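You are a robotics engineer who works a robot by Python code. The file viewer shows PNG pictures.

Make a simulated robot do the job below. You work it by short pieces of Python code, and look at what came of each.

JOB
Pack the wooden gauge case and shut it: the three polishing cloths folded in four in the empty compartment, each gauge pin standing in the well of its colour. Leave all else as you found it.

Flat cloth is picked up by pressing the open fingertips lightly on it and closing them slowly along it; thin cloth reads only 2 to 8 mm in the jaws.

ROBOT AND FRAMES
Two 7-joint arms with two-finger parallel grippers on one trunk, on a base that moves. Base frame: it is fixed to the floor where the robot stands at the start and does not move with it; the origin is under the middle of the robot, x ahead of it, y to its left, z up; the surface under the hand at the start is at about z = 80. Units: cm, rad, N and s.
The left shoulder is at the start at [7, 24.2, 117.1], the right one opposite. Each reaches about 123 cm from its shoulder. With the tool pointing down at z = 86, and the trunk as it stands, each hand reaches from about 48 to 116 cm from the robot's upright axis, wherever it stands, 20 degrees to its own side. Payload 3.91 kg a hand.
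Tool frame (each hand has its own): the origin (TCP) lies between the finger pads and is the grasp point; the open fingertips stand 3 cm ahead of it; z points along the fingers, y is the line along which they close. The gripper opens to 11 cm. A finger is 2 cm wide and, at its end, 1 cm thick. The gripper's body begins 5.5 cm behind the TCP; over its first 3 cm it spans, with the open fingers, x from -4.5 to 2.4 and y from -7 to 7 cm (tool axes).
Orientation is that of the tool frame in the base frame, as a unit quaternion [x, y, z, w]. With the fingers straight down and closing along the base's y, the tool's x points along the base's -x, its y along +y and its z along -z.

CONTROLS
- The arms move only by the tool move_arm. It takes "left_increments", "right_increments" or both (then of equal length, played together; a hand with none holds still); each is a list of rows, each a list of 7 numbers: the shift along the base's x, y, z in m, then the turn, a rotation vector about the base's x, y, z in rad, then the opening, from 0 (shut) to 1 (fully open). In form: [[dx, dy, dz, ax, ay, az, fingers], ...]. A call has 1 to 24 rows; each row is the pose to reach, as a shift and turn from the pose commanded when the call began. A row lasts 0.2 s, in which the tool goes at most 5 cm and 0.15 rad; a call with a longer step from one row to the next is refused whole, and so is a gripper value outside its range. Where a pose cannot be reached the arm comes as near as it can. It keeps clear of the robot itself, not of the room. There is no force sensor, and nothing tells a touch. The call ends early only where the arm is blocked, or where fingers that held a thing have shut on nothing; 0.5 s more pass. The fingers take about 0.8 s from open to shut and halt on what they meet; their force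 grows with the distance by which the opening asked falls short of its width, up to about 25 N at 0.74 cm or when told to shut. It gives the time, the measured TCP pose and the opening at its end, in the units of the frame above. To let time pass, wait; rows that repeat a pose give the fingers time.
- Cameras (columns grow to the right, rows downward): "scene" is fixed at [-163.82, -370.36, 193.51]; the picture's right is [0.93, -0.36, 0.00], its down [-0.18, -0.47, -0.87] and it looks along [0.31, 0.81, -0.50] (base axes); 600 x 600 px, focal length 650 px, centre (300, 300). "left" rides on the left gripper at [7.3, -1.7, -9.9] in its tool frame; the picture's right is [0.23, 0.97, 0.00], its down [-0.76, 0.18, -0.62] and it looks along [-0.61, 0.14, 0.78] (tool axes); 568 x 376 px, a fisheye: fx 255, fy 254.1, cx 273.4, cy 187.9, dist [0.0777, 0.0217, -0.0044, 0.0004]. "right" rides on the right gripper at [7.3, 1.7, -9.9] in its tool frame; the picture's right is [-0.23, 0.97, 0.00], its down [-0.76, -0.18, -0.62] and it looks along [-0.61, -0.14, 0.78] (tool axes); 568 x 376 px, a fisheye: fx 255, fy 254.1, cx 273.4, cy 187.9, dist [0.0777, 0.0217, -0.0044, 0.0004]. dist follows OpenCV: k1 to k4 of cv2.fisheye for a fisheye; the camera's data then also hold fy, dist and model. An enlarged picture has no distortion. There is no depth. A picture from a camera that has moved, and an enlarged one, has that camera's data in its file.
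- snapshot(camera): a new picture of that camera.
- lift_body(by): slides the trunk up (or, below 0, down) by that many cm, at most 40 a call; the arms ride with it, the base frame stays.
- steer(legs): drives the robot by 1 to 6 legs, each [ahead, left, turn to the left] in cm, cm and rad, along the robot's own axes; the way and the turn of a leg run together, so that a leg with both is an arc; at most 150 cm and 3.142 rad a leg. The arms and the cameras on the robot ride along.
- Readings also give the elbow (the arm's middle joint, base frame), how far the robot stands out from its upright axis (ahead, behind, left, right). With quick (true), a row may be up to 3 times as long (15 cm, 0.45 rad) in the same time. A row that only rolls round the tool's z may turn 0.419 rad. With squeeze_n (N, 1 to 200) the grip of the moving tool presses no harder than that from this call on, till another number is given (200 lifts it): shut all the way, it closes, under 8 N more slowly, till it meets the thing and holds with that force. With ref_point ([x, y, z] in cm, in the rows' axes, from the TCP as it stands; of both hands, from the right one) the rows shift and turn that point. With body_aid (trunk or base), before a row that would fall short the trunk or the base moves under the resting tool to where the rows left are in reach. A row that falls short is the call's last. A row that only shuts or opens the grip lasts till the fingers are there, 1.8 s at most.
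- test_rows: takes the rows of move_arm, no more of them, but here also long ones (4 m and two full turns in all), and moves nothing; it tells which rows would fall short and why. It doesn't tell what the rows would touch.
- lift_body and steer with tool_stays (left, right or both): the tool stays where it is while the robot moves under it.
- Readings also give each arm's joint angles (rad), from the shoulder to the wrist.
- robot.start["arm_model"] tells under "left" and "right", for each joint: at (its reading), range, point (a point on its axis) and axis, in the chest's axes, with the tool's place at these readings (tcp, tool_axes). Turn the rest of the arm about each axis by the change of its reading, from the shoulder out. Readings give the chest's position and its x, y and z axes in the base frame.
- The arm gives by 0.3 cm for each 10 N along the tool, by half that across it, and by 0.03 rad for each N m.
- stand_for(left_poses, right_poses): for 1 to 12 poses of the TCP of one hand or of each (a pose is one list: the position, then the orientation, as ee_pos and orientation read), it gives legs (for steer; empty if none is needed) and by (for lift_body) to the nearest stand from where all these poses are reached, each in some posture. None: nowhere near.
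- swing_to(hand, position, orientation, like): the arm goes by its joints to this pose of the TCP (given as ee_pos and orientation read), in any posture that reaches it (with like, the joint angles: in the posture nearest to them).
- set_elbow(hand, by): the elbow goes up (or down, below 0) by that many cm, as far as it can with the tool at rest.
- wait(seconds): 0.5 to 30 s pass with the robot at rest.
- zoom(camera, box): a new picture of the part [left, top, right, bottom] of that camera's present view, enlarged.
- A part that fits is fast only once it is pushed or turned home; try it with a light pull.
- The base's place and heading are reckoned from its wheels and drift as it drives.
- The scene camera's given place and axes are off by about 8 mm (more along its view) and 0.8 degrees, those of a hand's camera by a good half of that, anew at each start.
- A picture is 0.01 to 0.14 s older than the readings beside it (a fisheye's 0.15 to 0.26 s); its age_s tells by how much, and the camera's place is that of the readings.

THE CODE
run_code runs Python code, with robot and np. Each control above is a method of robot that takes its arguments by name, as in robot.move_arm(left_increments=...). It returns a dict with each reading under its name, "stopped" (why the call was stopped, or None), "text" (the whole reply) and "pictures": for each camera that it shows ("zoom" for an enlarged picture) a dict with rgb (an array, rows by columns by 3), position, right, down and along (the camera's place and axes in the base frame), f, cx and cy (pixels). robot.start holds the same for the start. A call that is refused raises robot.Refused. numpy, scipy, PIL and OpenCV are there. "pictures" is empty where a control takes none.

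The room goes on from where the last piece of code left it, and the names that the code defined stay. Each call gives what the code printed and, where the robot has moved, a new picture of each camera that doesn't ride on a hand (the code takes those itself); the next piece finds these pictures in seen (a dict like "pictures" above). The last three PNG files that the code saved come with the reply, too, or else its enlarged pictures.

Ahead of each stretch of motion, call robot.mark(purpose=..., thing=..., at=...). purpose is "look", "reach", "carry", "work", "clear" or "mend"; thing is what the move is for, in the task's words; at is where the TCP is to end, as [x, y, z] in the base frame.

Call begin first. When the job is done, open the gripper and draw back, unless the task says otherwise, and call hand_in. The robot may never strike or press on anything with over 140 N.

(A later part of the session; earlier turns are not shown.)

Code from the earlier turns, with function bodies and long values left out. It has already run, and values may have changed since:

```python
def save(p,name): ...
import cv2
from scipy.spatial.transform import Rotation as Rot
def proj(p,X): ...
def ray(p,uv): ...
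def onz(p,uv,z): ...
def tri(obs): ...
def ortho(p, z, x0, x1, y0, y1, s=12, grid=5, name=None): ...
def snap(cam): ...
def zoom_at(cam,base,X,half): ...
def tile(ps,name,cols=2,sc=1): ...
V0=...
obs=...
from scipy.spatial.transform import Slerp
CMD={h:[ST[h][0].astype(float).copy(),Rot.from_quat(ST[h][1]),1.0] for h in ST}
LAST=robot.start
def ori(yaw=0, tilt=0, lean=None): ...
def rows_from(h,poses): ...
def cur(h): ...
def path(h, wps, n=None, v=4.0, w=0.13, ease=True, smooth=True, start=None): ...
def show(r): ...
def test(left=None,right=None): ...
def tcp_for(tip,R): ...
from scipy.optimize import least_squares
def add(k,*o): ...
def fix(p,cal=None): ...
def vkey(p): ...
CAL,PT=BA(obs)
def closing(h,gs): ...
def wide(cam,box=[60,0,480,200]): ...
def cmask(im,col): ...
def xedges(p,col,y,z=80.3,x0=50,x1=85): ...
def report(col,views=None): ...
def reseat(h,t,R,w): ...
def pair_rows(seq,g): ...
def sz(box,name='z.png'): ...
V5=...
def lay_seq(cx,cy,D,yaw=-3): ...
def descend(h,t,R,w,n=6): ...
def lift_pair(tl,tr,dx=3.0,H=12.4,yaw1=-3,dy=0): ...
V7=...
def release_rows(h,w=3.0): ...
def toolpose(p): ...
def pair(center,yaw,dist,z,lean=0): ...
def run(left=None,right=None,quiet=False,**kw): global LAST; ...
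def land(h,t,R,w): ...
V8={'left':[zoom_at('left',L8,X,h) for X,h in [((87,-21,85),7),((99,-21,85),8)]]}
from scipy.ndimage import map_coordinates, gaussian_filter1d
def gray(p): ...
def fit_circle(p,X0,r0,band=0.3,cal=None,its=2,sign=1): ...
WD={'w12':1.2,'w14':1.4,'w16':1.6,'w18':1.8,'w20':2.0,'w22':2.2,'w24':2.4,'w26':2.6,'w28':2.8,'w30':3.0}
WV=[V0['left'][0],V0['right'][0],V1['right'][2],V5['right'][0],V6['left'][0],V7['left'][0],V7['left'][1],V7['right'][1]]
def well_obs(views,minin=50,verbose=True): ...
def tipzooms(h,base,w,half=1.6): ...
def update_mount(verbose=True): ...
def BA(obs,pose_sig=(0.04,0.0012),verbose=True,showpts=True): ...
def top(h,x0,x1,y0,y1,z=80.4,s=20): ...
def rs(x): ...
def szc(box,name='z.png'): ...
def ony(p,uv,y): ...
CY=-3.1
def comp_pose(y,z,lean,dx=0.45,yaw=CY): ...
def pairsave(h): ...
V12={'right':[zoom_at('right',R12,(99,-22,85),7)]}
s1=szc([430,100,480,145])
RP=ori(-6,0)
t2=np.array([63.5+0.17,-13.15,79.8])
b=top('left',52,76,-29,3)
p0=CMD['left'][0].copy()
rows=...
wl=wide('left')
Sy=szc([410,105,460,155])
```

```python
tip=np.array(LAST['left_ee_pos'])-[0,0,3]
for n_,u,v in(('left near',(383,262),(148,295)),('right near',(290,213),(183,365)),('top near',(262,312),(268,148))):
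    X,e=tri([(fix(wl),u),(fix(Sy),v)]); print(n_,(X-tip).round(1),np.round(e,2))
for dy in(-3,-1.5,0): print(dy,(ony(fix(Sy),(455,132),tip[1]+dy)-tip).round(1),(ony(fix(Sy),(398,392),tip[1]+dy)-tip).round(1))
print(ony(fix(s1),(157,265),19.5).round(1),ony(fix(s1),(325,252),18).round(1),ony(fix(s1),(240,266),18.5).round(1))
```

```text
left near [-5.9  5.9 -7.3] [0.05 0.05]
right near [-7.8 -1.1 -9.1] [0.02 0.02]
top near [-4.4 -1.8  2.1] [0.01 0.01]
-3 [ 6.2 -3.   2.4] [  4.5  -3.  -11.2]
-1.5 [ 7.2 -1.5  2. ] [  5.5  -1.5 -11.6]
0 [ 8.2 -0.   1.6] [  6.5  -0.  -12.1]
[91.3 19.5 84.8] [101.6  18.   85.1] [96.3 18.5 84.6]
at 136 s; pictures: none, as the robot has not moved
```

```python
sweep=[(-5.0,96.4,0),(-3.6,93.8,0),(-1.5,91.6,0),(1.0,90.2,1),(3.7,89.5,4),(6.4,89.0,8),(9.0,88.4,12),(11.4,87.7,17),(13.5,86.8,22),(15.2,85.8,27),(16.5,84.9,31),(17.2,84.2,34),(17.5,83.8,36)]
yw=CY+7
e0_,Re=comp_pose(-5.8,98.6,0,dx=0.6,yaw=yw)
carry=path('left',[((72,-11,102),ori(-3,0),0),((84,-9,103.5),Re,0),((93,-7,103),Re,0),(e0_,Re,0)],n=11)
dxs=np.linspace(0.6,0.0,len(sweep))
rows=carry+[(*comp_pose(*s,dx=d_,yaw=yw),0) for s,d_ in zip(sweep,dxs)]
robot.mark(purpose='carry',thing='pink polishing cloth',at=[float(v) for v in rows[-1][0]])
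r=run(rows[:18])
w1=wide('left'); s1=szc([430,100,480,145])
tile([w1,s1],'r.png')
```

```text
t 139.9 stopped None
  left [95.98  9.63 91.51] err [-0.16  0.01  0.18] rot [ 0.  -0.  -0.2] grip 0.26
  right [ 87.87 -54.95 101.18] err [-0.13  0.05  0.18] rot [ 0.1 -0.1  0.3] grip 3.94
at 140 s; pictures: scene, z.png, r.png
```

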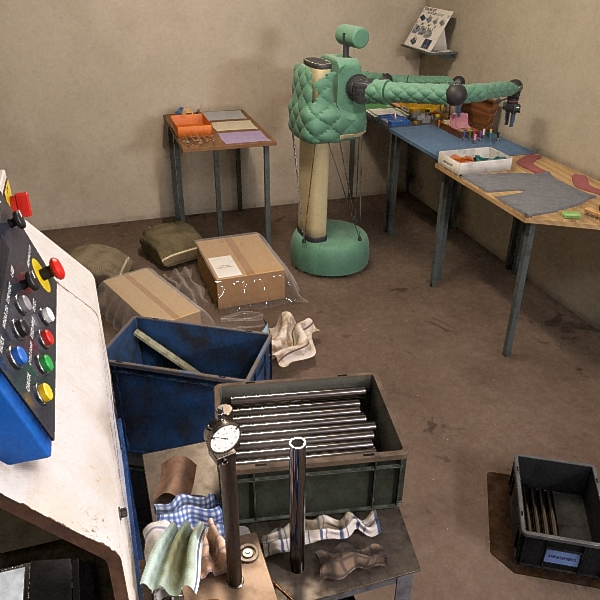

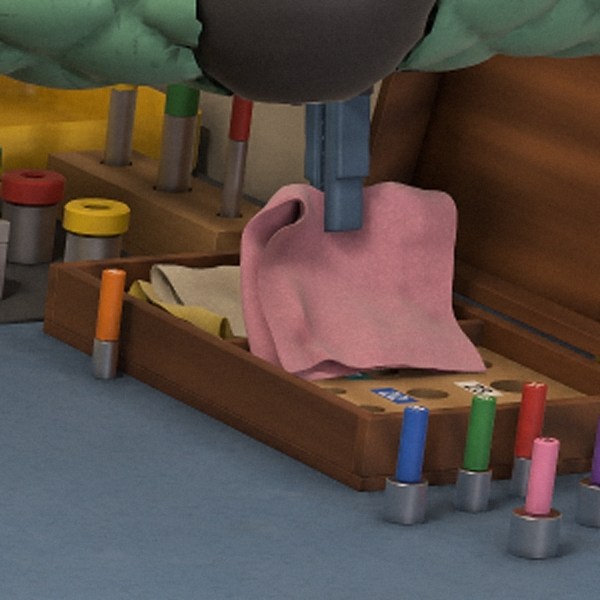

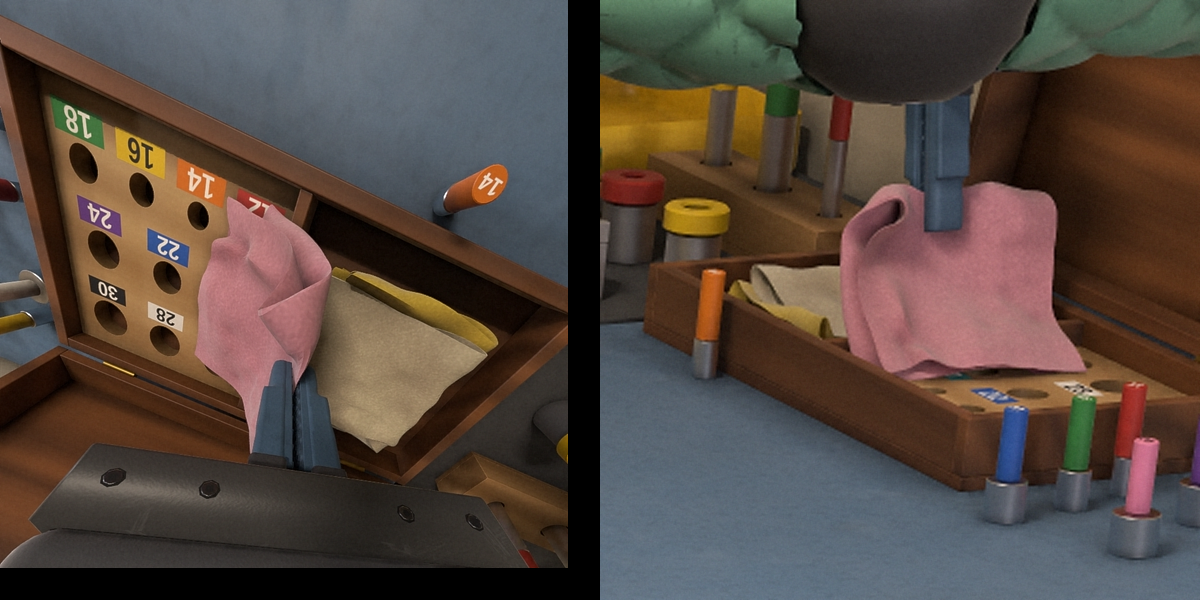

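```python
r=run(rows[18:])
a=ortho(fix(wide('left',[40,0,520,200])),83.7,84,108,0,26,s=22,grid=2)
tile([wide('left'),a],'l.png'); s1=szc([430,100,480,145])
```

```text
t 141.5 stopped None
  left [96.21 19.33 86.39] err [-0.15  0.07  0.16] rot [-0.  -0.1  0.1] grip 0.26
  right [ 87.91 -54.93 101.15] err [-0.09  0.07  0.15] rot [ 0.1 -0.1  0.3] grip 3.94
at 141 s; pictures: scene, l.png, z.png
```

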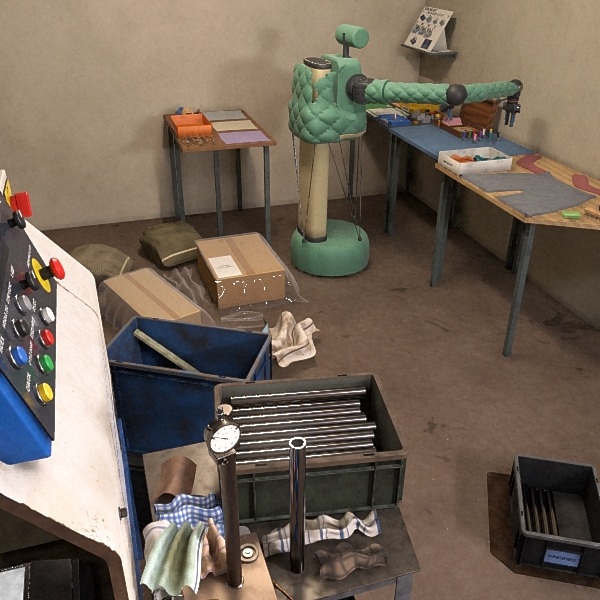

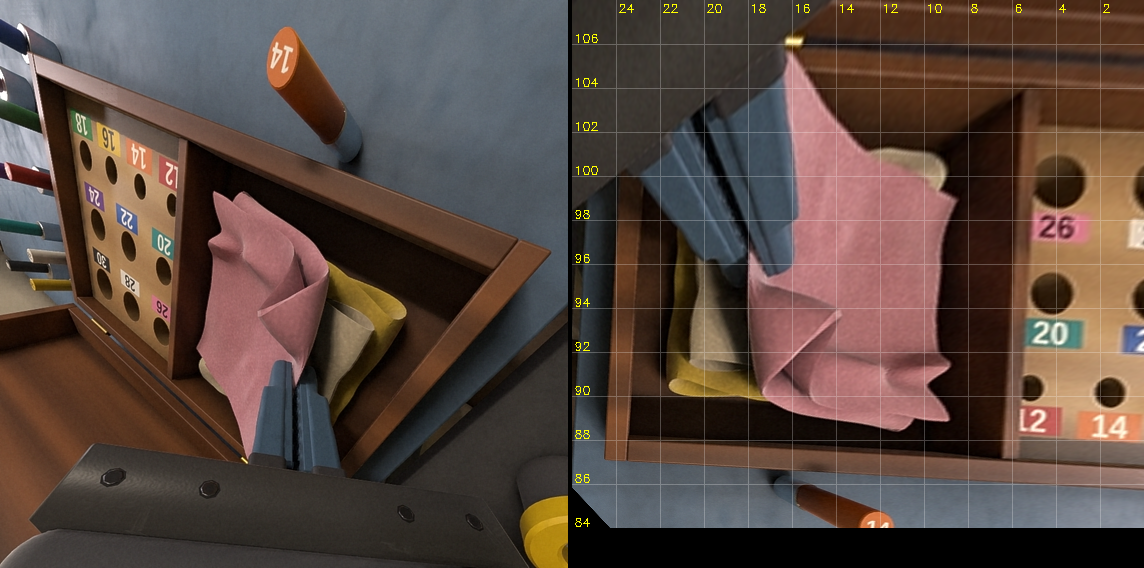

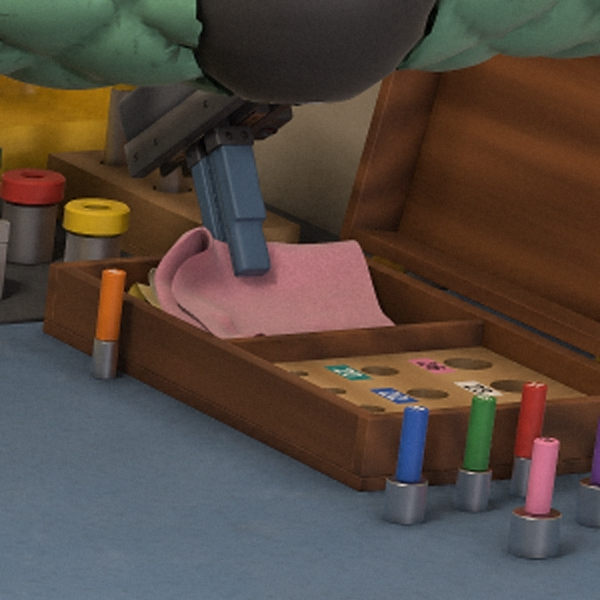

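```python
p,R,g=cur('left'); zt=R.as_matrix()[:,2]; yy=np.array([0.05,1,0])
rows=[(p-zt*0.1,R,1.0),(p-zt*1.0+yy*0.2,R,1.9),(p-zt*2.6+yy*0.6,R,2.4),(p-zt*4.8+yy*0.9,R,2.6),(p-zt*6.8+yy*0.9,R,2.6)]
robot.mark(purpose='clear',thing='pink polishing cloth',at=[float(v) for v in rows[-1][0]])
r=run(rows)
wl=wide('left',[40,0,520,200])
a=ortho(fix(wl),84,84,108,0,26,s=22,grid=2)
zl=zoom_at('left',snap('left'),(96,14,83),11)
tile([zl,a],'l.png'); s1=szc([432,105,472,140])
```

```text
t 143.0 stopped None
  left [96.47 24.12 91.83] err [-0.15 -0.03  0.1 ] rot [0.3 0.2 0.1] grip 2.66
  right [ 87.93 -54.94 101.13] err [-0.07  0.06  0.13] rot [ 0.1 -0.1  0.3] grip 3.94
at 143 s; pictures: scene, l.png, z.png
```

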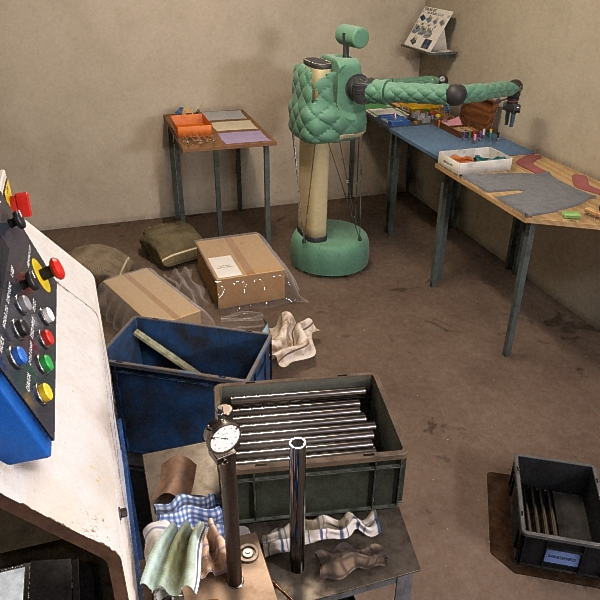

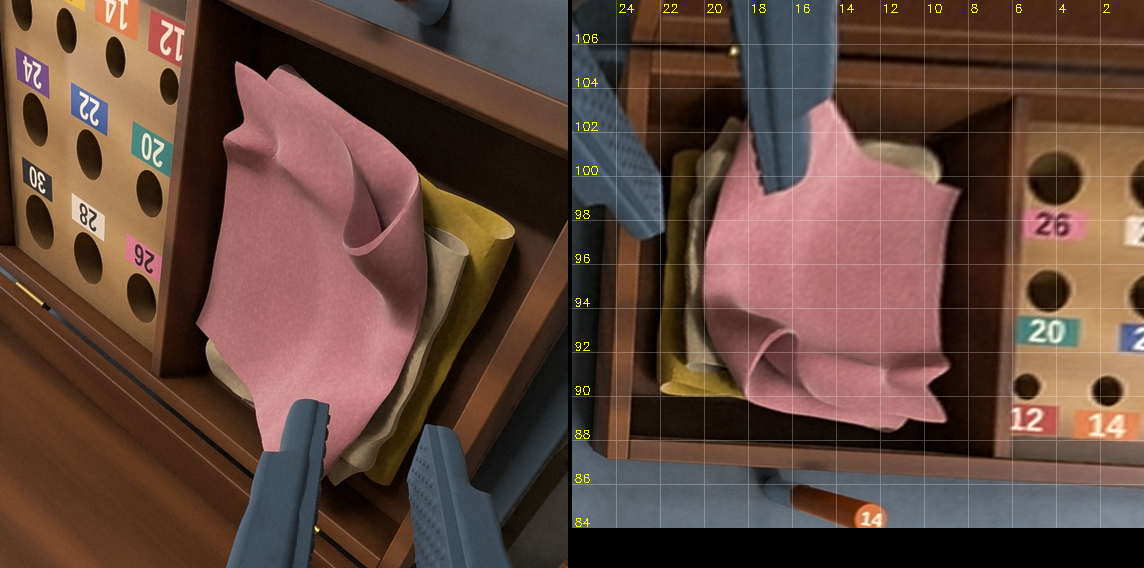

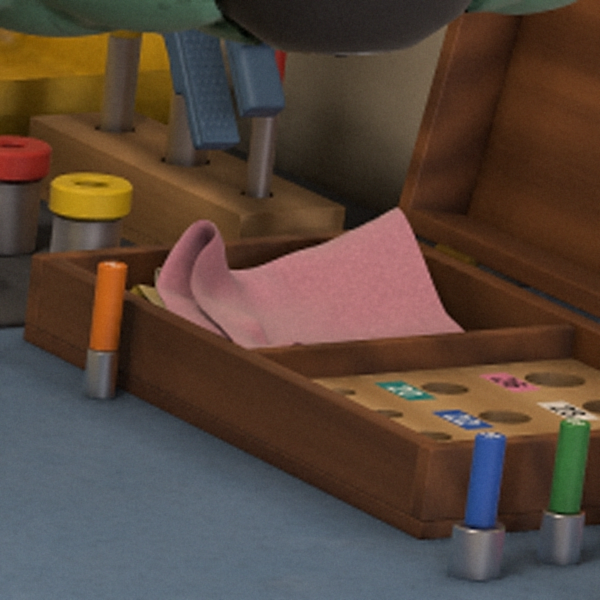

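```python
X,e=tri([(fix(zl),(356,254)),(fix(s1),(207,220))]); print(X.round(1),e)
for y in(16,17,18,19): 
    X=ony(fix(s1),(398,208),y); print(X.round(1),proj(fix(zl),X).round())
print(ony(fix(s1),(236,269),19.5).round(1),ony(fix(s1),(300,250),19.5).round(1))
print(LAST['text'])
save(zoom_at('left',snap('left'),(99,17,86),6),'l.png')
```

```text
[92.4 18.3 86.6] [0.021649010277281677, 0.02164901027726468]
[101.2  16.   87. ] [252. 446.]
[101.9  17.   86.7] [270. 469.]
[102.6  18.   86.5] [287. 491.]
[103.2  19.   86.2] [304. 513.]
[95.1 19.5 83.9] [98.5 19.5 84.5]
t: 143.0
left_ee_pos: [96.47, 24.12, 91.83]
left_orientation: [-0.034, 0.951, -0.305, -0.028]
left_grip_width: 2.66
left_joint angles: [1.222, 0.653, -1.11, 1.199, -1.349, 1.426, -2.62]
left_elbow: [49.8, 54.4, 103.8]
right_ee_pos: [87.93, -54.94, 101.13]
right_orientation: [0.024, 1.0, 0.001, 0.001]
right_grip_width: 3.94
right_joint angles: [1.742, 1.014, -1.763, 1.368, -1.478, 1.531, -2.747]
right_elbow: [38.4, -68.2, 122.3]
left joints allow a turn about the tool's z of: [0.349, -5.76]
trunk travel left (down, up): [-62.0, 32.0]
robot x, y, heading: [0.07, 0.1, -0.002]
stands out: [103.0, 27.0, 64.0, 77.0]
chest position: [1.29, -0.17, 117.54]
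chest axes: [[0.9999, -0.0001, -0.011], [0.0001, 1.0, 0.0014], [0.011, -0.0014, 0.9999]]
at 143 s; pictures: l.png
```

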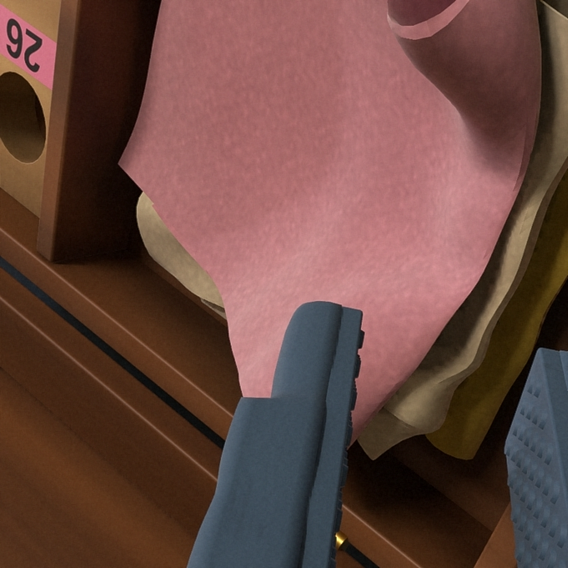

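```python
RS=ori(87,0)
def sp(y,z): return np.array([96.45+(y-17.5)*0.054,y,z+3])
Sl=Slerp([0,1],Rot.concatenate([CMD['left'][1],RS]))
a=path('left',[(sp(17,90.3),Sl(0.65),7),(sp(13.2,88.5),RS,8.2)],n=14)
st=[(sp(y,z),RS,8.2) for y,z in [(13.2,86.8),(14.2,85.7),(15.6,85.2),(17.0,84.8),(18.2,84.2),(19.0,83.4),(19.3,82.8)]]
robot.mark(purpose='work',thing='pink polishing cloth',at=[float(v) for v in st[-1][0]])
r=run(a+st)
s1=szc([432,105,472,140]); tile([wide('left'),s1],'r.png')
up=[(sp(19.3,z),RS,8.2) for z in (83.6,85.5,88,90)]
robot.mark(purpose='clear',thing='pink polishing cloth',at=[float(v) for v in up[-1][0]])
r=run(up)
a=ortho(fix(wide('left',[40,0,520,200])),84,84,108,0,26,s=22,grid=2)
tile([zoom_at('left',snap('left'),(96,15,83),11),a],'l.png'); s1=szc([432,105,472,140])
```

```text
t 147.5 stopped None
  left [96.36 19.39 85.89] err [-0.19  0.09  0.09] rot [0.  0.2 0. ] grip 8.06
  right [ 87.91 -54.93 101.15] err [-0.09  0.07  0.15] rot [ 0.1 -0.1  0.3] grip 3.94
t 149.0 stopped None
  left [96.42 19.35 93.1 ] err [-0.13  0.05  0.1 ] rot [ 0.   0.2 -0.1] grip 8.06
  right [ 87.92 -54.93 101.14] err [-0.08  0.07  0.14] rot [ 0.1 -0.1  0.3] grip 3.94
at 149 s; pictures: scene, r.png, l.png, z.png
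```

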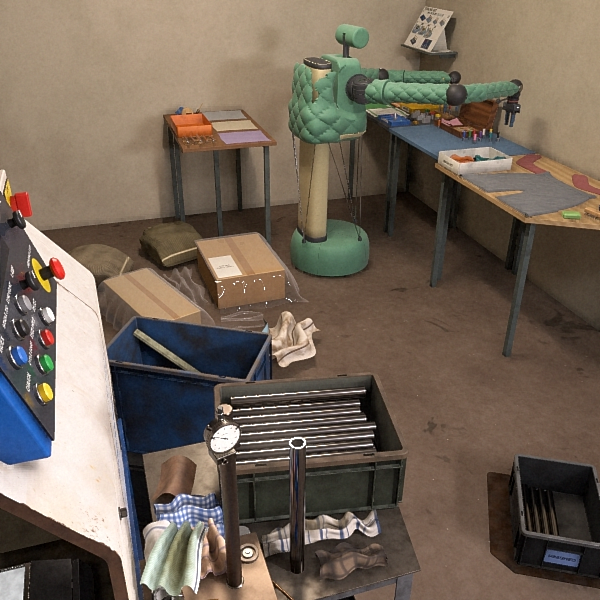

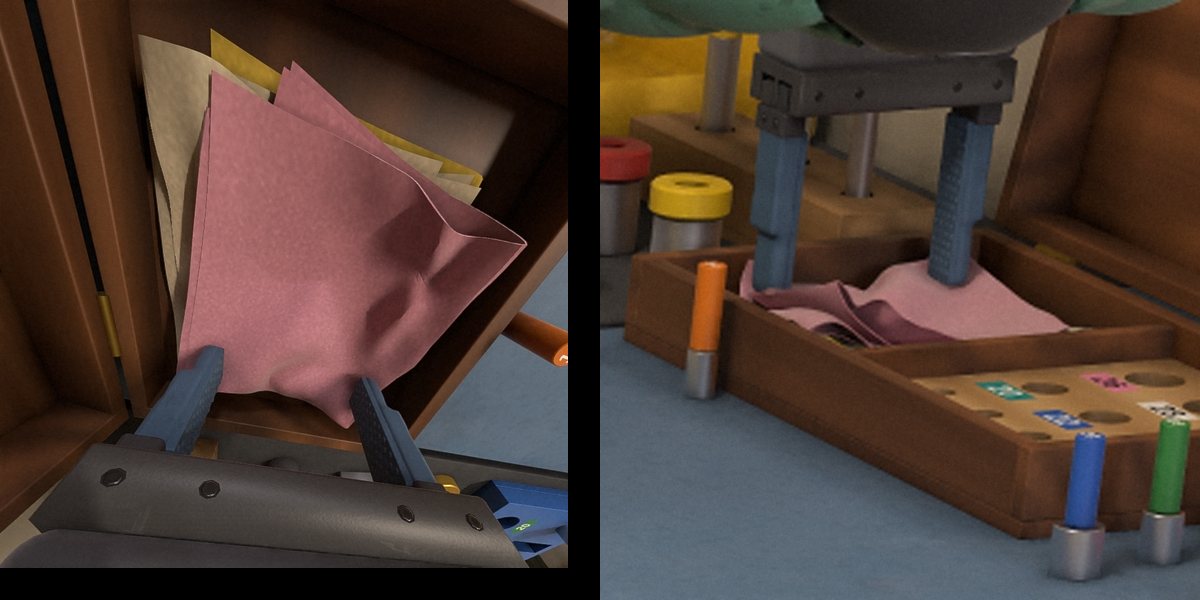

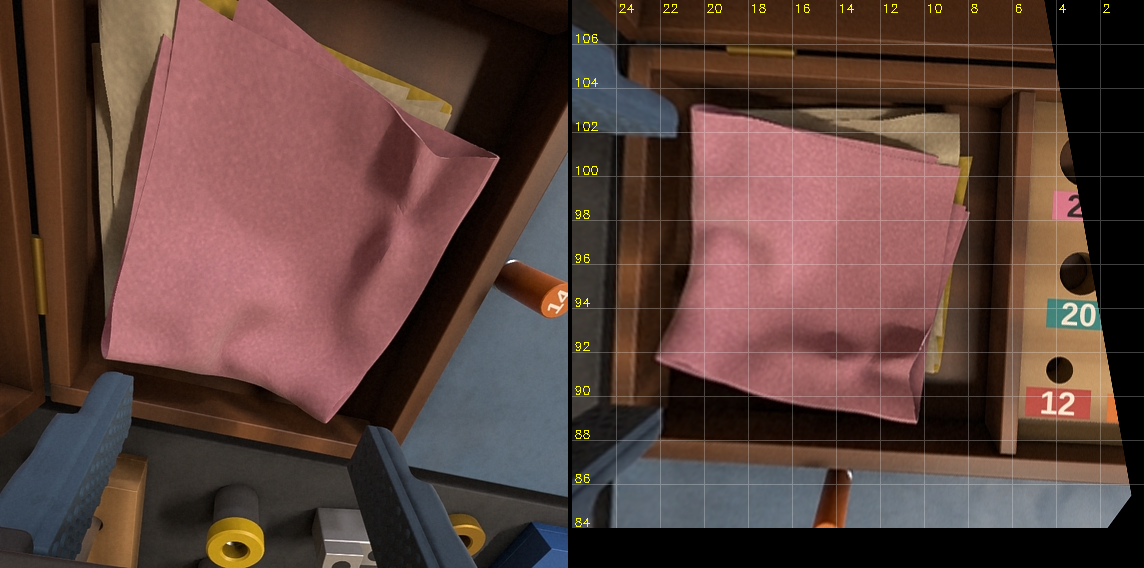

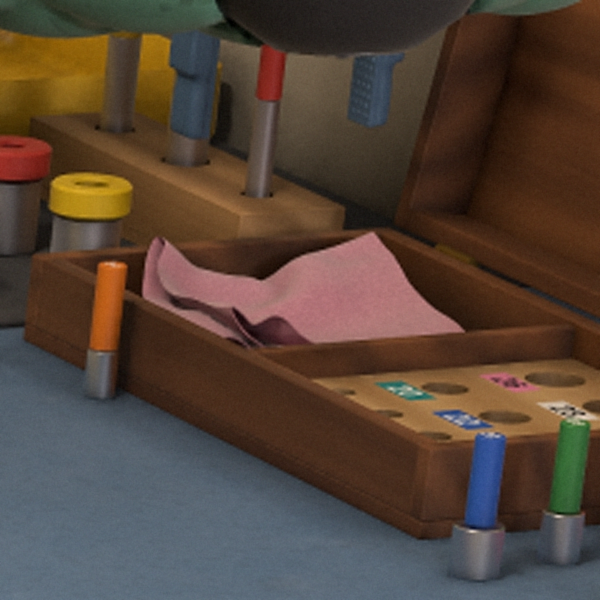

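```python
L14=pairsave('left')
WV.append(zoom_at('left',L14,(95,1,82.5),7)); Zo=zoom_at('left',L14,(85,14.1,83.5),4)
update_mount(False)
wo=well_obs(WV,verbose=False)
for k in wo: obs[k]=wo[k]
v=V12['right'][0]
add('top_teal',(v,(201,353))); add('top_white',(v,(481,305))); add('top_purple',(v,(414,154)))
add('top_yellow',(v,(340,416)),(V0['left'][1],(1009-568,543))); add('top_black',(v,(107,472)),(V0['left'][1],(831-568,522)))
c2,PT2=BA(obs); CAL.update(c2); PT.update(PT2)
PIN={'red':12,'orange':14,'yellow':16,'green':18,'teal':20,'blue':22,'purple':24,'pink':26,'white':28,'black':30}
def draw_circle(im,q,c,r,col,R=None,sc=1,n=120,dots=True):
    an=np.linspace(0,2*np.pi,n,endpoint=False); P=np.stack([r*np.cos(an),r*np.sin(an),0*an],1)
    if R is not None: P=R.apply(P)
    for u in proj(q,P+np.asarray(c)):
        cv2.circle(im,(int(round((u[0]+.5)*sc-.5)),int(round((u[1]+.5)*sc-.5))),0,col,-1)
def overlay_pins(p,names,hb=2.3,H=6.1,rh=0.6,z0=80.02):
    im=cv2.resize(np.asarray(p['rgb']).astype('uint8'),None,fx=1.5,fy=1.5,interpolation=cv2.INTER_CUBIC); q=fix(p)
    for n_ in names:
        c=PT['top_'+n_]
        for z,r_ in((z0,PIN[n_]/20),(z0+hb,PIN[n_]/20),(z0+hb,rh),(z0+H,rh)): draw_circle(im,q,(c[0],c[1],z),r_,(0,255,0),sc=1.5,n=60)
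    return im
tile([overlay_pins(V8['left'][0],['pink','purple','red','green','blue']),overlay_pins(V5['left'][0],['orange']),overlay_pins(V8['left'][1],['teal','white','yellow','black']),overlay_pins(Zo,['orange'])],'l.png')
```

```text
big pFL right 194 [-1.1 -2.7]
  big top_pink right 957 [1.1 1.9]
  tip left 6.98 1 -1 [-0.001  0.004]
  tip left 6.98 1 1 [0.002 0.01 ]
  tip left 6.98 -1 1 [-0.001 -0.015]
  tip right 6.93 1 -1 [0.005 0.002]
  tip right 6.93 -1 -1 [ 0.004 -0.008]
  tip right 6.93 1 1 [0.008 0.004]
  tip left 4.9 1 -1 [-0.001  0.005]
  tip left 4.9 1 1 [-0.004 -0.002]
  tip left 4.9 -1 1 [ 0.002 -0.004]
  tip right 4.9 1 -1 [-0.027 -0.024]
  tip right 4.9 -1 -1 [0.012 0.016]
  tip right 4.9 1 1 [-0.008  0.009]
  tip left 11.01 1 -1 [ 0.01  -0.008]
  tip right 11.01 1 1 [ 0.011 -0.002]
rms 0.38682610801217887 finger [0.972 0.104 2.984]
left [ 0.02 -0.4  -0.06] [-0.26 -0.06 -0.04] sd [0.02 0.03 0.06] [0.08 0.07 0.06]
right [ 0.16 -0.22  0.82] [-0.2  -0.02  0.05] sd [0.02 0.03 0.06] [0.07 0.07 0.05]
view shifts [0.017 0.024 0.015] [0.039 0.03  0.03 ]
top_blue [ 84.34 -17.42  86.12] [0.03 0.03 0.07]
top_green [ 89.06 -16.71  86.11] [0.04 0.03 0.08]
top_red [ 93.19 -15.36  86.12] [0.03 0.03 0.07]
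top_teal [ 99.54 -24.44  86.15] [0.04 0.04 0.08]
w18 [89.96 -8.77 82.5 ] [0.03 0.03 0.07]
w16 [90.18 -4.78 82.49] [0.03 0.02 0.07]
w14 [90.4  -0.78 82.49] [0.03 0.02 0.07]
w24 [94.8  -8.23 82.5 ] [0.03 0.03 0.07]
w22 [95.09 -3.04 82.49] [0.03 0.03 0.07]
w30 [100.4   -8.53  82.51] [0.04 0.03 0.08]
yFR [80.78  0.93 80.5 ] [0.04 0.04 0.09]
pFL [80.97 -1.45 80.62] [0.04 0.04 0.09]
pFR [ 78.61 -26.17  80.33] [0.12 0.16 0.21]
bFL [ 79.11 -27.93  80.23] [0.12 0.17 0.21]
yFL [81.85 25.86 80.31] [0.39 0.24 0.75]
yNL [56.68 27.2  80.54] [0.14 0.09 0.24]
top_orange [84.97 14.13 86.09] [0.04 0.04 0.08]
yNR [55.54  2.31 80.26] [0.12 0.07 0.21]
pNL [55.85  1.   80.05] [0.12 0.08 0.21]
w12 [90.61  3.21 82.48] [0.03 0.03 0.07]
w20 [95.36  2.15 82.49] [0.04 0.03 0.08]
top_purple [ 93.93 -21.4   86.11] [0.03 0.03 0.07]
w26 [100.96   1.85  82.5 ] [0.04 0.03 0.08]
w28 [100.68  -3.34  82.51] [0.04 0.03 0.08]
top_pink [ 87.19 -25.27  86.11] [0.05 0.03 0.08]
top_white [100.24 -16.01  86.12] [0.05 0.04 0.08]
top_yellow [103.99 -18.07  86.13] [0.05 0.05 0.08]
top_black [104.4  -25.57  86.15] [0.06 0.05 0.08]
at 149 s; pictures: l.png
```

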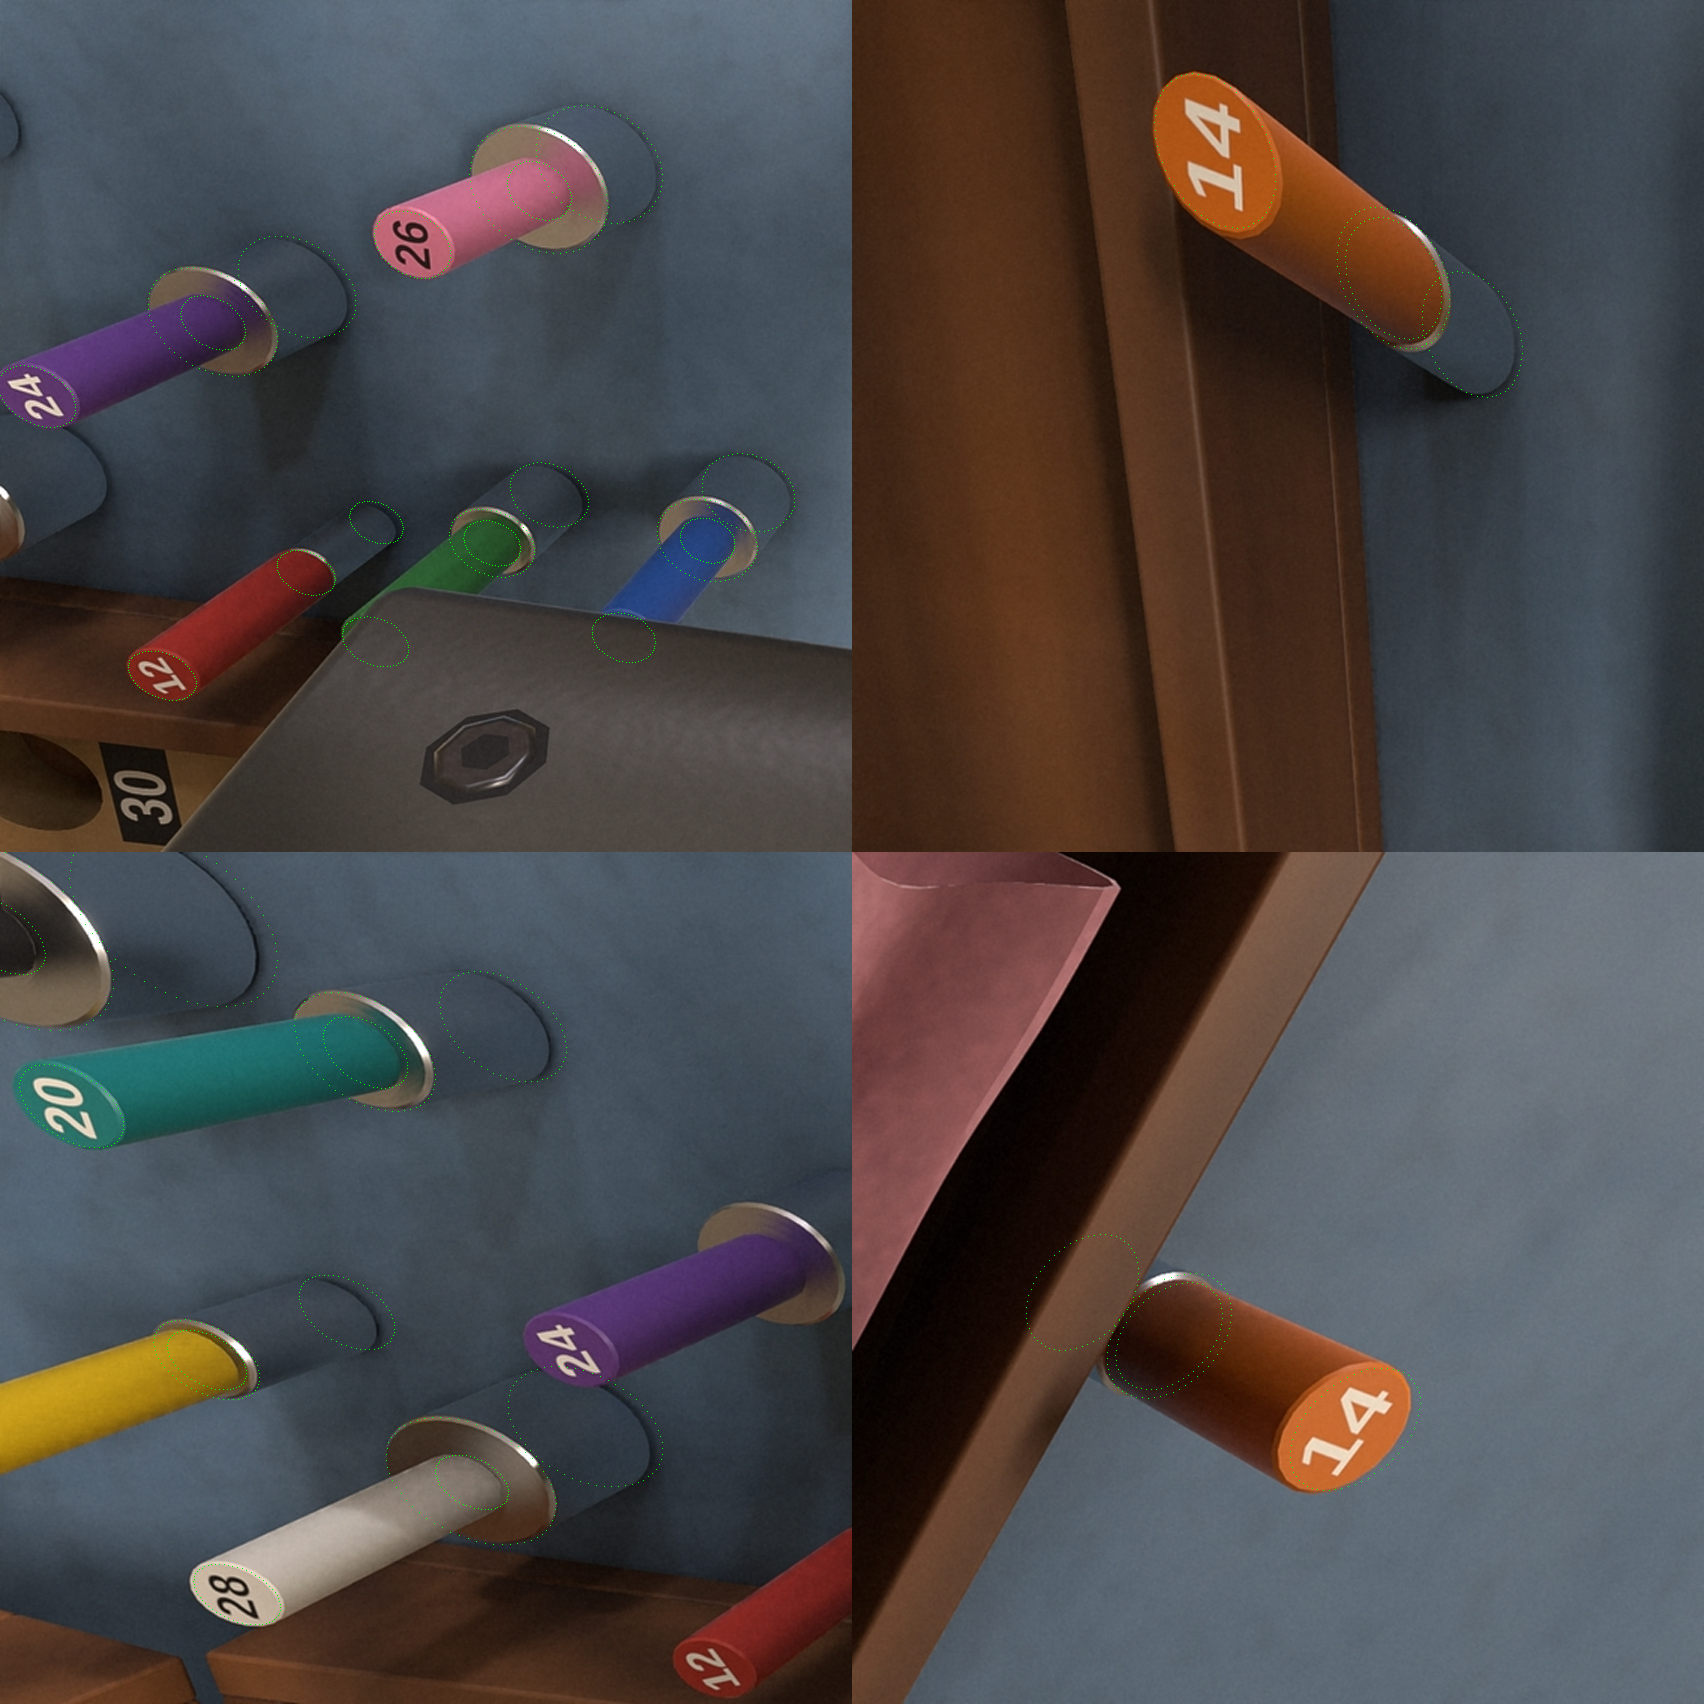

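```python
Z0=80.1; HB=2.28; HT=6.02; RH=0.6
BIAS={'left':np.array([-0.15,0.04,0.13]),'right':np.array([-0.11,0.06,0.16])}
def lab(p):
    if 'lab' not in p:
        im=cv2.GaussianBlur(np.asarray(p['rgb']).astype('float32')/255,(0,0),0.8)
        p['lab']=cv2.cvtColor(im,cv2.COLOR_RGB2Lab)
    return p['lab']
def pin_contour(cam,b,d,R=None):
    # b: centre of the pin's bottom; returns points, outward steps, tags
    R=R or Rot.identity(); v=R.inv().apply(cam-b); a0=np.arctan2(v[1],v[0]); rho=np.hypot(v[0],v[1]); out=[]
    def P(r,a,z): return np.array([r*np.cos(a),r*np.sin(a),z])
    rb=d/20
    for r,z0,z1,n,tag in((RH,HB+0.15,HT-0.3,16,'hs'),(rb,0.3,HB-0.25,10,'bs')):
        da=np.arccos(min(r/rho,0.99))
        for sg in(-1,1):
            for z in np.linspace(z0,z1,n): out.append((P(r,a0+sg*da,z),P(r+0.02,a0+sg*da,z),tag))
    for a in np.linspace(-1.3,1.3,24):
        out.append((P(RH,a0+a,HB),P(RH+0.02,a0+a,HB),'j')); out.append((P(rb,a0+a,0.07),P(rb+0.02,a0+a,0.07),'bb'))
    for a in np.linspace(-1.3,1.3,20): out.append((P(RH-0.02,a0+np.pi+a,HT),P(RH,a0+np.pi+a,HT),'t'))
    return R.apply(np.array([o[0] for o in out]))+b,R.apply(np.array([o[1] for o in out]))+b,np.array([o[2] for o in out])
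def hidden(q,P,w):
    T,R=toolpose(q['raw']); c=R.inv().apply(q['position']-T); X=R.inv().apply(P-T)
    s=np.linspace(0.01,1,120)[None,:,None]; Q=X[:,None]+(c-X[:,None])*s
    ay=np.abs(Q[...,1]); th=np.where(Q[...,2]>1.0,1.15,1.9)
    f=(np.abs(Q[...,0])<1.1)&(ay>w/2-0.06)&(ay<w/2+th)&(Q[...,2]<3.08)
    f|=(Q[...,2]<-5.3)&(Q[...,0]<2.6)
    return f.any(1)
def fit_pin(p,b,d,w,band=0.16,tilt=False,zsig=0.03,use=('hs','bs','j','bb','t'),draw=True):
    q=fix(p); q['raw']=p; im=lab(p); H,W=im.shape[:2]; b0=np.array(b,float); x=np.zeros(5)
    def pose(x): return b0+x[:3],Rot.from_rotvec([x[3],x[4],0])
    for it in range(4):
        bb,R=pose(x); P,Po,tag=pin_contour(q['position'],bb,d,R)
        u=proj(q,P); 
        # image normals from the contour's own direction
        N=np.zeros_like(u)
        for t in set(tag):
            idx=np.where(tag==t)[0]; groups=np.array_split(idx,2) if t in('hs','bs') else [idx]
            for g in groups:
                T=np.gradient(u[g],axis=0); n=np.stack([T[:,1],-T[:,0]],1); n/=np.linalg.norm(n,axis=1,keepdims=True)
                n*=np.sign(((proj(q,Po[g])-u[g])*n).sum(1))[:,None]; N[g]=n
        sc=np.linalg.norm(proj(q,P+q['right']*0.01)-u,axis=1)/0.01
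        s=np.linspace(-band,band,41); S=u[:,None]+N[:,None]*(s[None,:,None]*sc[:,None,None])
        ok=((S[...,0]>1)&(S[...,0]<W-2)&(S[...,1]>1)&(S[...,1]<H-2)).all(1)&~hidden(q,P,w)&np.isin(tag,use)
        V=np.stack([map_coordinates(im[...,c],[S[...,1],S[...,0]],order=1,mode='nearest')*(0.6 if c==0 else 1) for c in range(3)],-1)
        G=np.linalg.norm(gaussian_filter1d(V,1.2,axis=1,order=1),axis=2)/(s[1]-s[0])*0.01; G[:,:2]=0; G[:,-2:]=0
        k=G.argmax(1); st=G.max(1); ok&=st>0.5
        E=S[np.arange(len(k)),k]
        def res(x,full=False):
            bb,R=pose(x); P2,_,_=pin_contour(q['position'],bb,d,R)
            e=((proj(q,P2)-E)*N).sum(1)/sc
            if full: return e
            ts=0.02 if tilt else 1e-4
            return np.r_[e[ok]/0.015,x[2]/zsig,x[3]/ts,x[4]/ts]
        x=least_squares(res,x,loss='cauchy',f_scale=1.5,x_scale=[.01,.01,.01,.003,.003]).x; band=max(band*0.65,0.07)
    e=res(x,True); bb,R=pose(x)
    info={t:(int((ok&(tag==t)).sum()),round(float(np.median(e[ok&(tag==t)])),3)) for t in use if (ok&(tag==t)).any()}
    img=None
    if draw:
        img=np.asarray(p['rgb']).astype('uint8').copy(); P,_,_=pin_contour(q['position'],bb,d,R)
        for uu,ee,o_ in zip(proj(q,P),E,ok):
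            if o_: cv2.circle(img,(int(round(ee[0])),int(round(ee[1]))),1,(255,0,255),-1); cv2.circle(img,(int(round(uu[0])),int(round(uu[1]))),1,(0,255,0),-1)
    return bb,np.degrees(x[3:]),info,img
c=PT['top_orange']; RO=ori(87,0)
g=np.array([c[0],c[1],87.4])-BIAS['left']
robot.mark(purpose='reach',thing='orange gauge pin',at=[float(v) for v in g])
rows=path('left',[((88.5,15.7,93),RO,3.6),(g+[0,0,3.2],RO,2.6)],n=6)+[(g+[0,0,dz],RO,2.6) for dz in(1.8,0.6,0)]
r=run(rows)
base=pairsave('left'); z=zoom_at('left',base,(c[0],c[1],83.3),3.2)
b,tl_,info,img=fit_pin(z,(c[0],c[1],Z0),14,2.6); print(b.round(3),tl_,info,toolpose(z)[0].round(3))
tile([z,img],'l.png')
```

```text
t 151.2 stopped None
  left [84.96 14.09 87.43] err [-0.16  0.    0.16] rot [ 0.2 -0.1 -0.1] grip 2.64
  right [ 87.91 -54.92 101.15] err [-0.09  0.08  0.15] rot [ 0.1 -0.1  0.3] grip 3.94
[84.974 14.064 80.086] [ 1.07120238e-03 -6.30013484e-05] {'hs': (32, -0.049), 'bs': (20, 0.0), 'j': (24, -0.063), 'bb': (24, 0.011), 't': (20, 0.002)} [84.889 14.064 87.421]
at 151 s; pictures: scene, l.png
```

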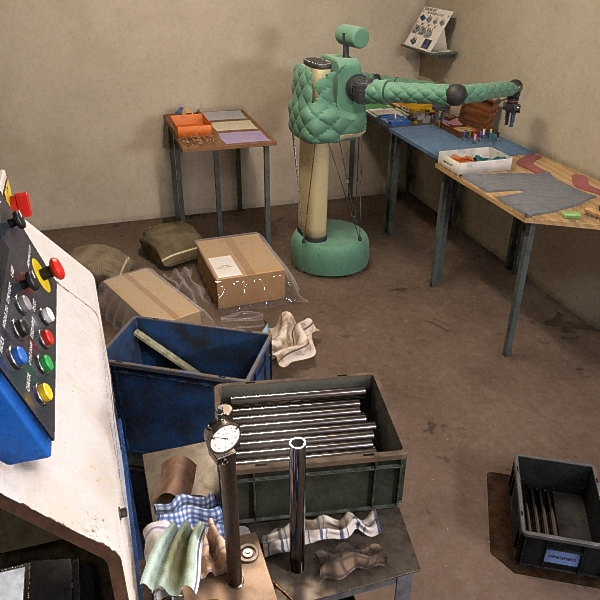

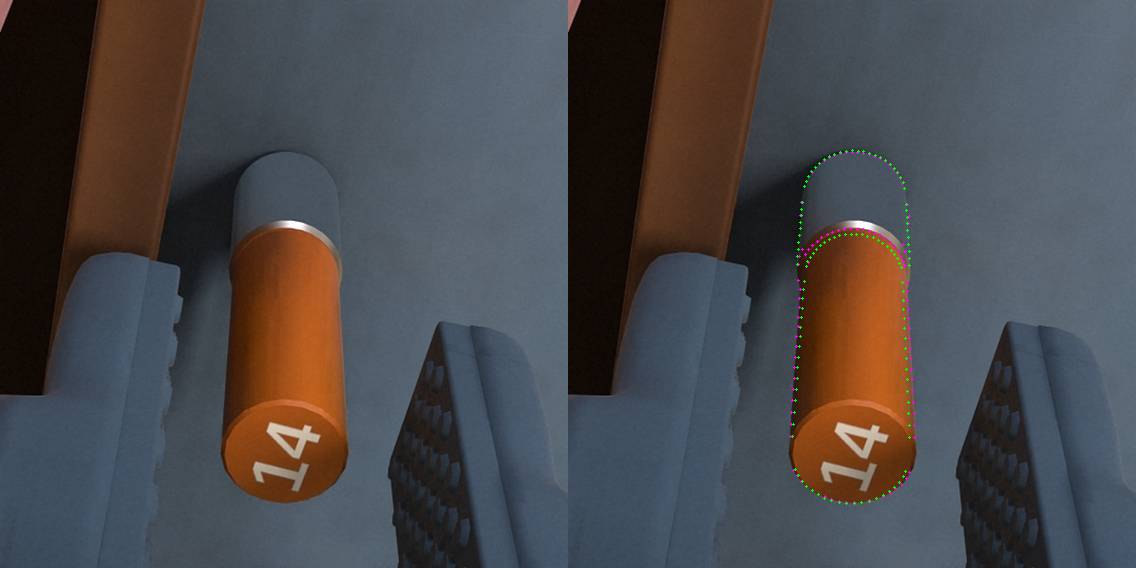

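```python
RH=0.65
def pin_contour(cam,b,d,R=None):
    R=R or Rot.identity(); v=R.inv().apply(cam-b); a0=np.arctan2(v[1],v[0]); rho=np.hypot(v[0],v[1]); out=[]
    def P(r,a,z): return np.array([r*np.cos(a),r*np.sin(a),z])
    rb=d/20
    for r,z0,z1,n,tag in((RH,HB+0.5,HT-0.3,16,'hs'),(rb,0.3,HB-0.35,10,'bs')):
        da=np.arccos(min(r/rho,0.99))
        for sg in(-1,1):
            for z in np.linspace(z0,z1,n): out.append((P(r,a0+sg*da,z),P(r+0.02,a0+sg*da,z),tag))
    for a in np.linspace(-1.3,1.3,30): out.append((P(rb,a0+a,0.09),P(rb+0.02,a0+a,0.09),'bb'))
    for a in np.linspace(-1.0,1.0,14): out.append((P(0.58,a0+np.pi+a,HT),P(0.6,a0+np.pi+a,HT),'t'))
    return R.apply(np.array([o[0] for o in out]))+b,R.apply(np.array([o[1] for o in out]))+b,np.array([o[2] for o in out])
b,tl_,info,img=fit_pin(z,(c[0],c[1],Z0),14,2.6); print(b.round(3),info)
HOLD={}
def grasp(h,name):
    p,R,g=cur(h)
    r=run(**{h:[(p,R,1.7),(p,R,0)]},quiet=True)
    T=np.array(r[h+'_ee_pos']); HOLD.update(name=name,dz=T[2]-Z0,h=h); print('grip',r[h+'_grip_width'],'tcp',T)
    return r
def hover_pose(h,name,gap=0.45,off=(0,0)):
    w=PT['w%d'%PIN[name]]; return np.array([w[0]-off[0],w[1]-off[1],w[2]+gap+HOLD['dz']])-BIAS[h]
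def wells_offset(h,base,name,others=None):
    w=PT['w%d'%PIN[name]]; z=zoom_at(h,base,w,7.5); q=fix(z); D=[]
    for k,d in WD.items():
        if k=='w%d'%PIN[name] or k in FILLED: continue
        f=fit_circle(z,PT[k],d/2+0.05,its=3,band=0.25)
        if f and f[2]>=55 and abs(f[1]-d/2-0.04)<0.04: D.append((k,(f[0]-PT[k])[:2],np.linalg.norm(PT[k]-w)))
    return z,D
FILLED=set()
def measure(h,name,show_=True):
    base=pairsave(h); T,R=toolpose(base); w=PT['w%d'%PIN[name]]
    b0=np.array([T[0],T[1],T[2]-HOLD['dz']]); z=zoom_at(h,base,b0+[0,0,2.2],3.3)
    b,tl_,info,img=fit_pin(z,b0,PIN[name],1.3,band=0.2)
    b2,tl2,info2,_=fit_pin(z,b,PIN[name],1.3,band=0.1,tilt=True,draw=False)
    zw,D=wells_offset(h,base,name)
    if D:
        W=np.array([1/(d[2]**2) for d in D]); dw=(np.array([d[1] for d in D])*W[:,None]).sum(0)/W.sum()
    else: dw=np.zeros(2)
    print('pin-tool',(b-T).round(3),info,'| tilt fit',(b2-b).round(3),tl2.round(2))
    print('wells',[(d[0],d[1].round(3).tolist()) for d in D])
    corr=w[:2]+dw-b[:2]; print('correction',corr.round(3),'bottom above well',round(b[2]-w[2],2))
    draw_circle(img,fix(z),np.r_[w[:2]+dw,w[2]],PIN[name]/20+0.05,(0,255,255),n=90)
    if show_: tile([z,img,zw],'l.png',cols=3)
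    return corr,b,z
robot.mark(purpose='carry',thing='orange gauge pin',at=[float(v) for v in PT['w14']+[0,0,5.5]])
grasp('left','orange')
p0=CMD['left'][0].copy(); e=hover_pose('left','orange')
rows=path('left',[(p0+[0,0,4.6],None,0),(p0+[0.9,-2.5,6.6],None,0),(e+[-0.8,2.2,3.6],None,0),(e+[0,0,1.6],None,0),(e,None,0)],n=12)
r=run(rows)
corr,b,z=measure('left','orange')
```

```text
[84.965 14.085 80.053] {'hs': (32, 0.007), 'bs': (20, -0.002), 'bb': (30, -0.002), 't': (14, 0.0)}
grip 1.15 tcp [84.97 14.15 87.41]
t 155.0 stopped None
  left [90.4  -0.84 90.18] err [-0.15 -0.02  0.06] rot [ 0.1  0.1 -0.1] grip 1.15
  right [ 87.91 -54.9  101.17] err [-0.09  0.1   0.17] rot [-0.  -0.1  0.3] grip 3.94
pin-tool [ 4.90e-02 -2.00e-03 -7.24e+00] {'hs': (16, -0.0), 'bs': (19, 0.005), 'bb': (30, -0.0), 't': (11, -0.007)} | tilt fit [ 0.004  0.005 -0.01 ] [-0.02 -0.16]
wells [('w16', [-0.023, -0.107]), ('w20', [-0.061, -0.165]), ('w22', [-0.062, -0.122])]
correction [-0.005 -0.03 ] bottom above well 0.44
at 155 s; pictures: scene, l.png
```

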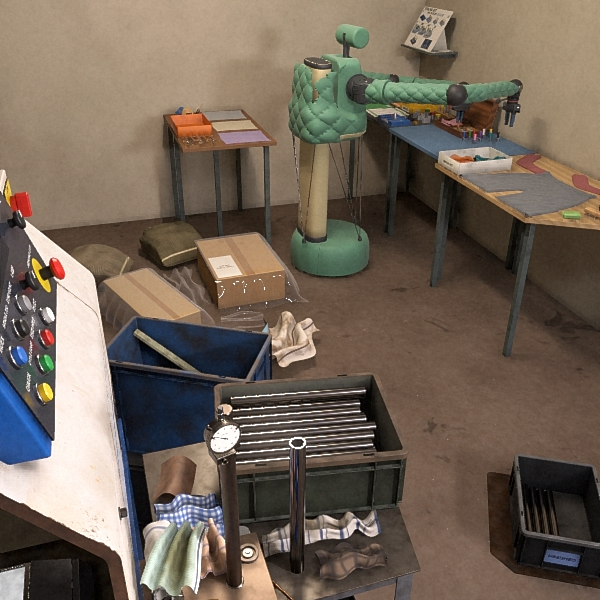

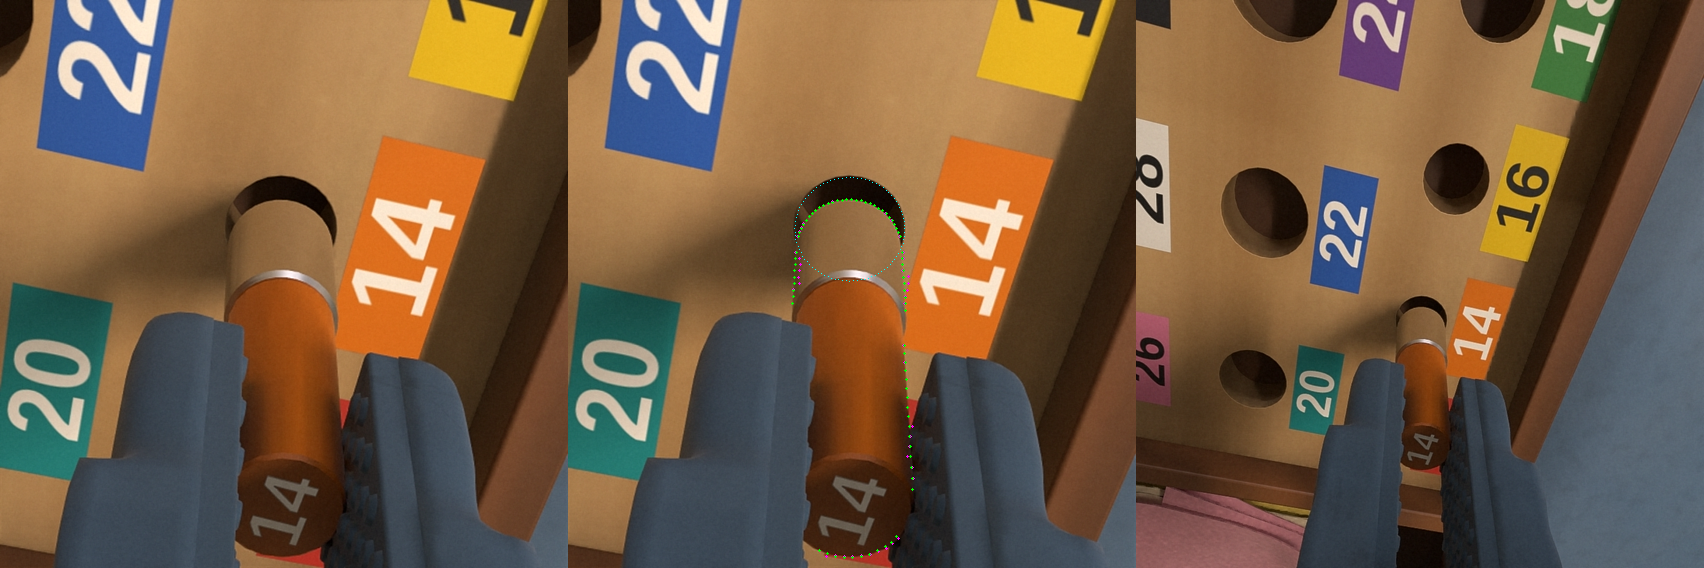

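```python
def zerr(h): return LAST[h+'_ee_pos'][2]-CMD[h][0][2]
p,R,g=cur('left'); p=p+[0,-0.01,0]
r=run([(p-[0,0,0.4],R,0),(p-[0,0,1.0],R,0)])
if zerr('left')<0.25:
    r=run([(p-[0,0,1.7],R,0),(p-[0,0,2.2],R,0)])
base=snap('left'); T,_=toolpose(base); z=zoom_at('left',base,T-[0,0,4.5],3.3)
b,tl_,info,img=fit_pin(z,T-[0,0,7.26],14,1.3,use=('hs','t')); print(b,(b-T).round(3))
tile([z,img],'l.png')
# depth of a well from its floor's edge
for p_ in (V7['left'][0],):
    q=fix(p_)
    ims=[]
    for zf in (80.5,80.7,80.9):
        im=cv2.resize(np.asarray(p_['rgb']).astype('uint8')[:284,:284],None,fx=2,fy=2,interpolation=cv2.INTER_CUBIC)
        draw_circle(im,q,np.r_[PT['w30'][:2],zf],1.55,(0,255,255),sc=2); ims.append(im)
    tile(ims,'r.png',cols=3)
```

```text
t 155.8 stopped None
  left [90.43 -0.85 89.23] err [-0.12 -0.02  0.11] rot [ 0.1  0.1 -0.1] grip 1.15
  right [ 87.93 -54.94 101.13] err [-0.07  0.06  0.13] rot [ 0.1 -0.1  0.3] grip 3.94
t 156.5 stopped None
  left [90.41 -0.85 88.21] err [-0.14 -0.02  0.29] rot [ 0.   0.  -0.1] grip 1.15
  right [ 87.92 -54.94 101.15] err [-0.08  0.06  0.15] rot [ 0.1 -0.1  0.3] grip 3.94
[90.36358246 -0.84869717 80.92912209] [ 0.045  0.024 -7.263]
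at 157 s; pictures: scene, l.png, r.png
```

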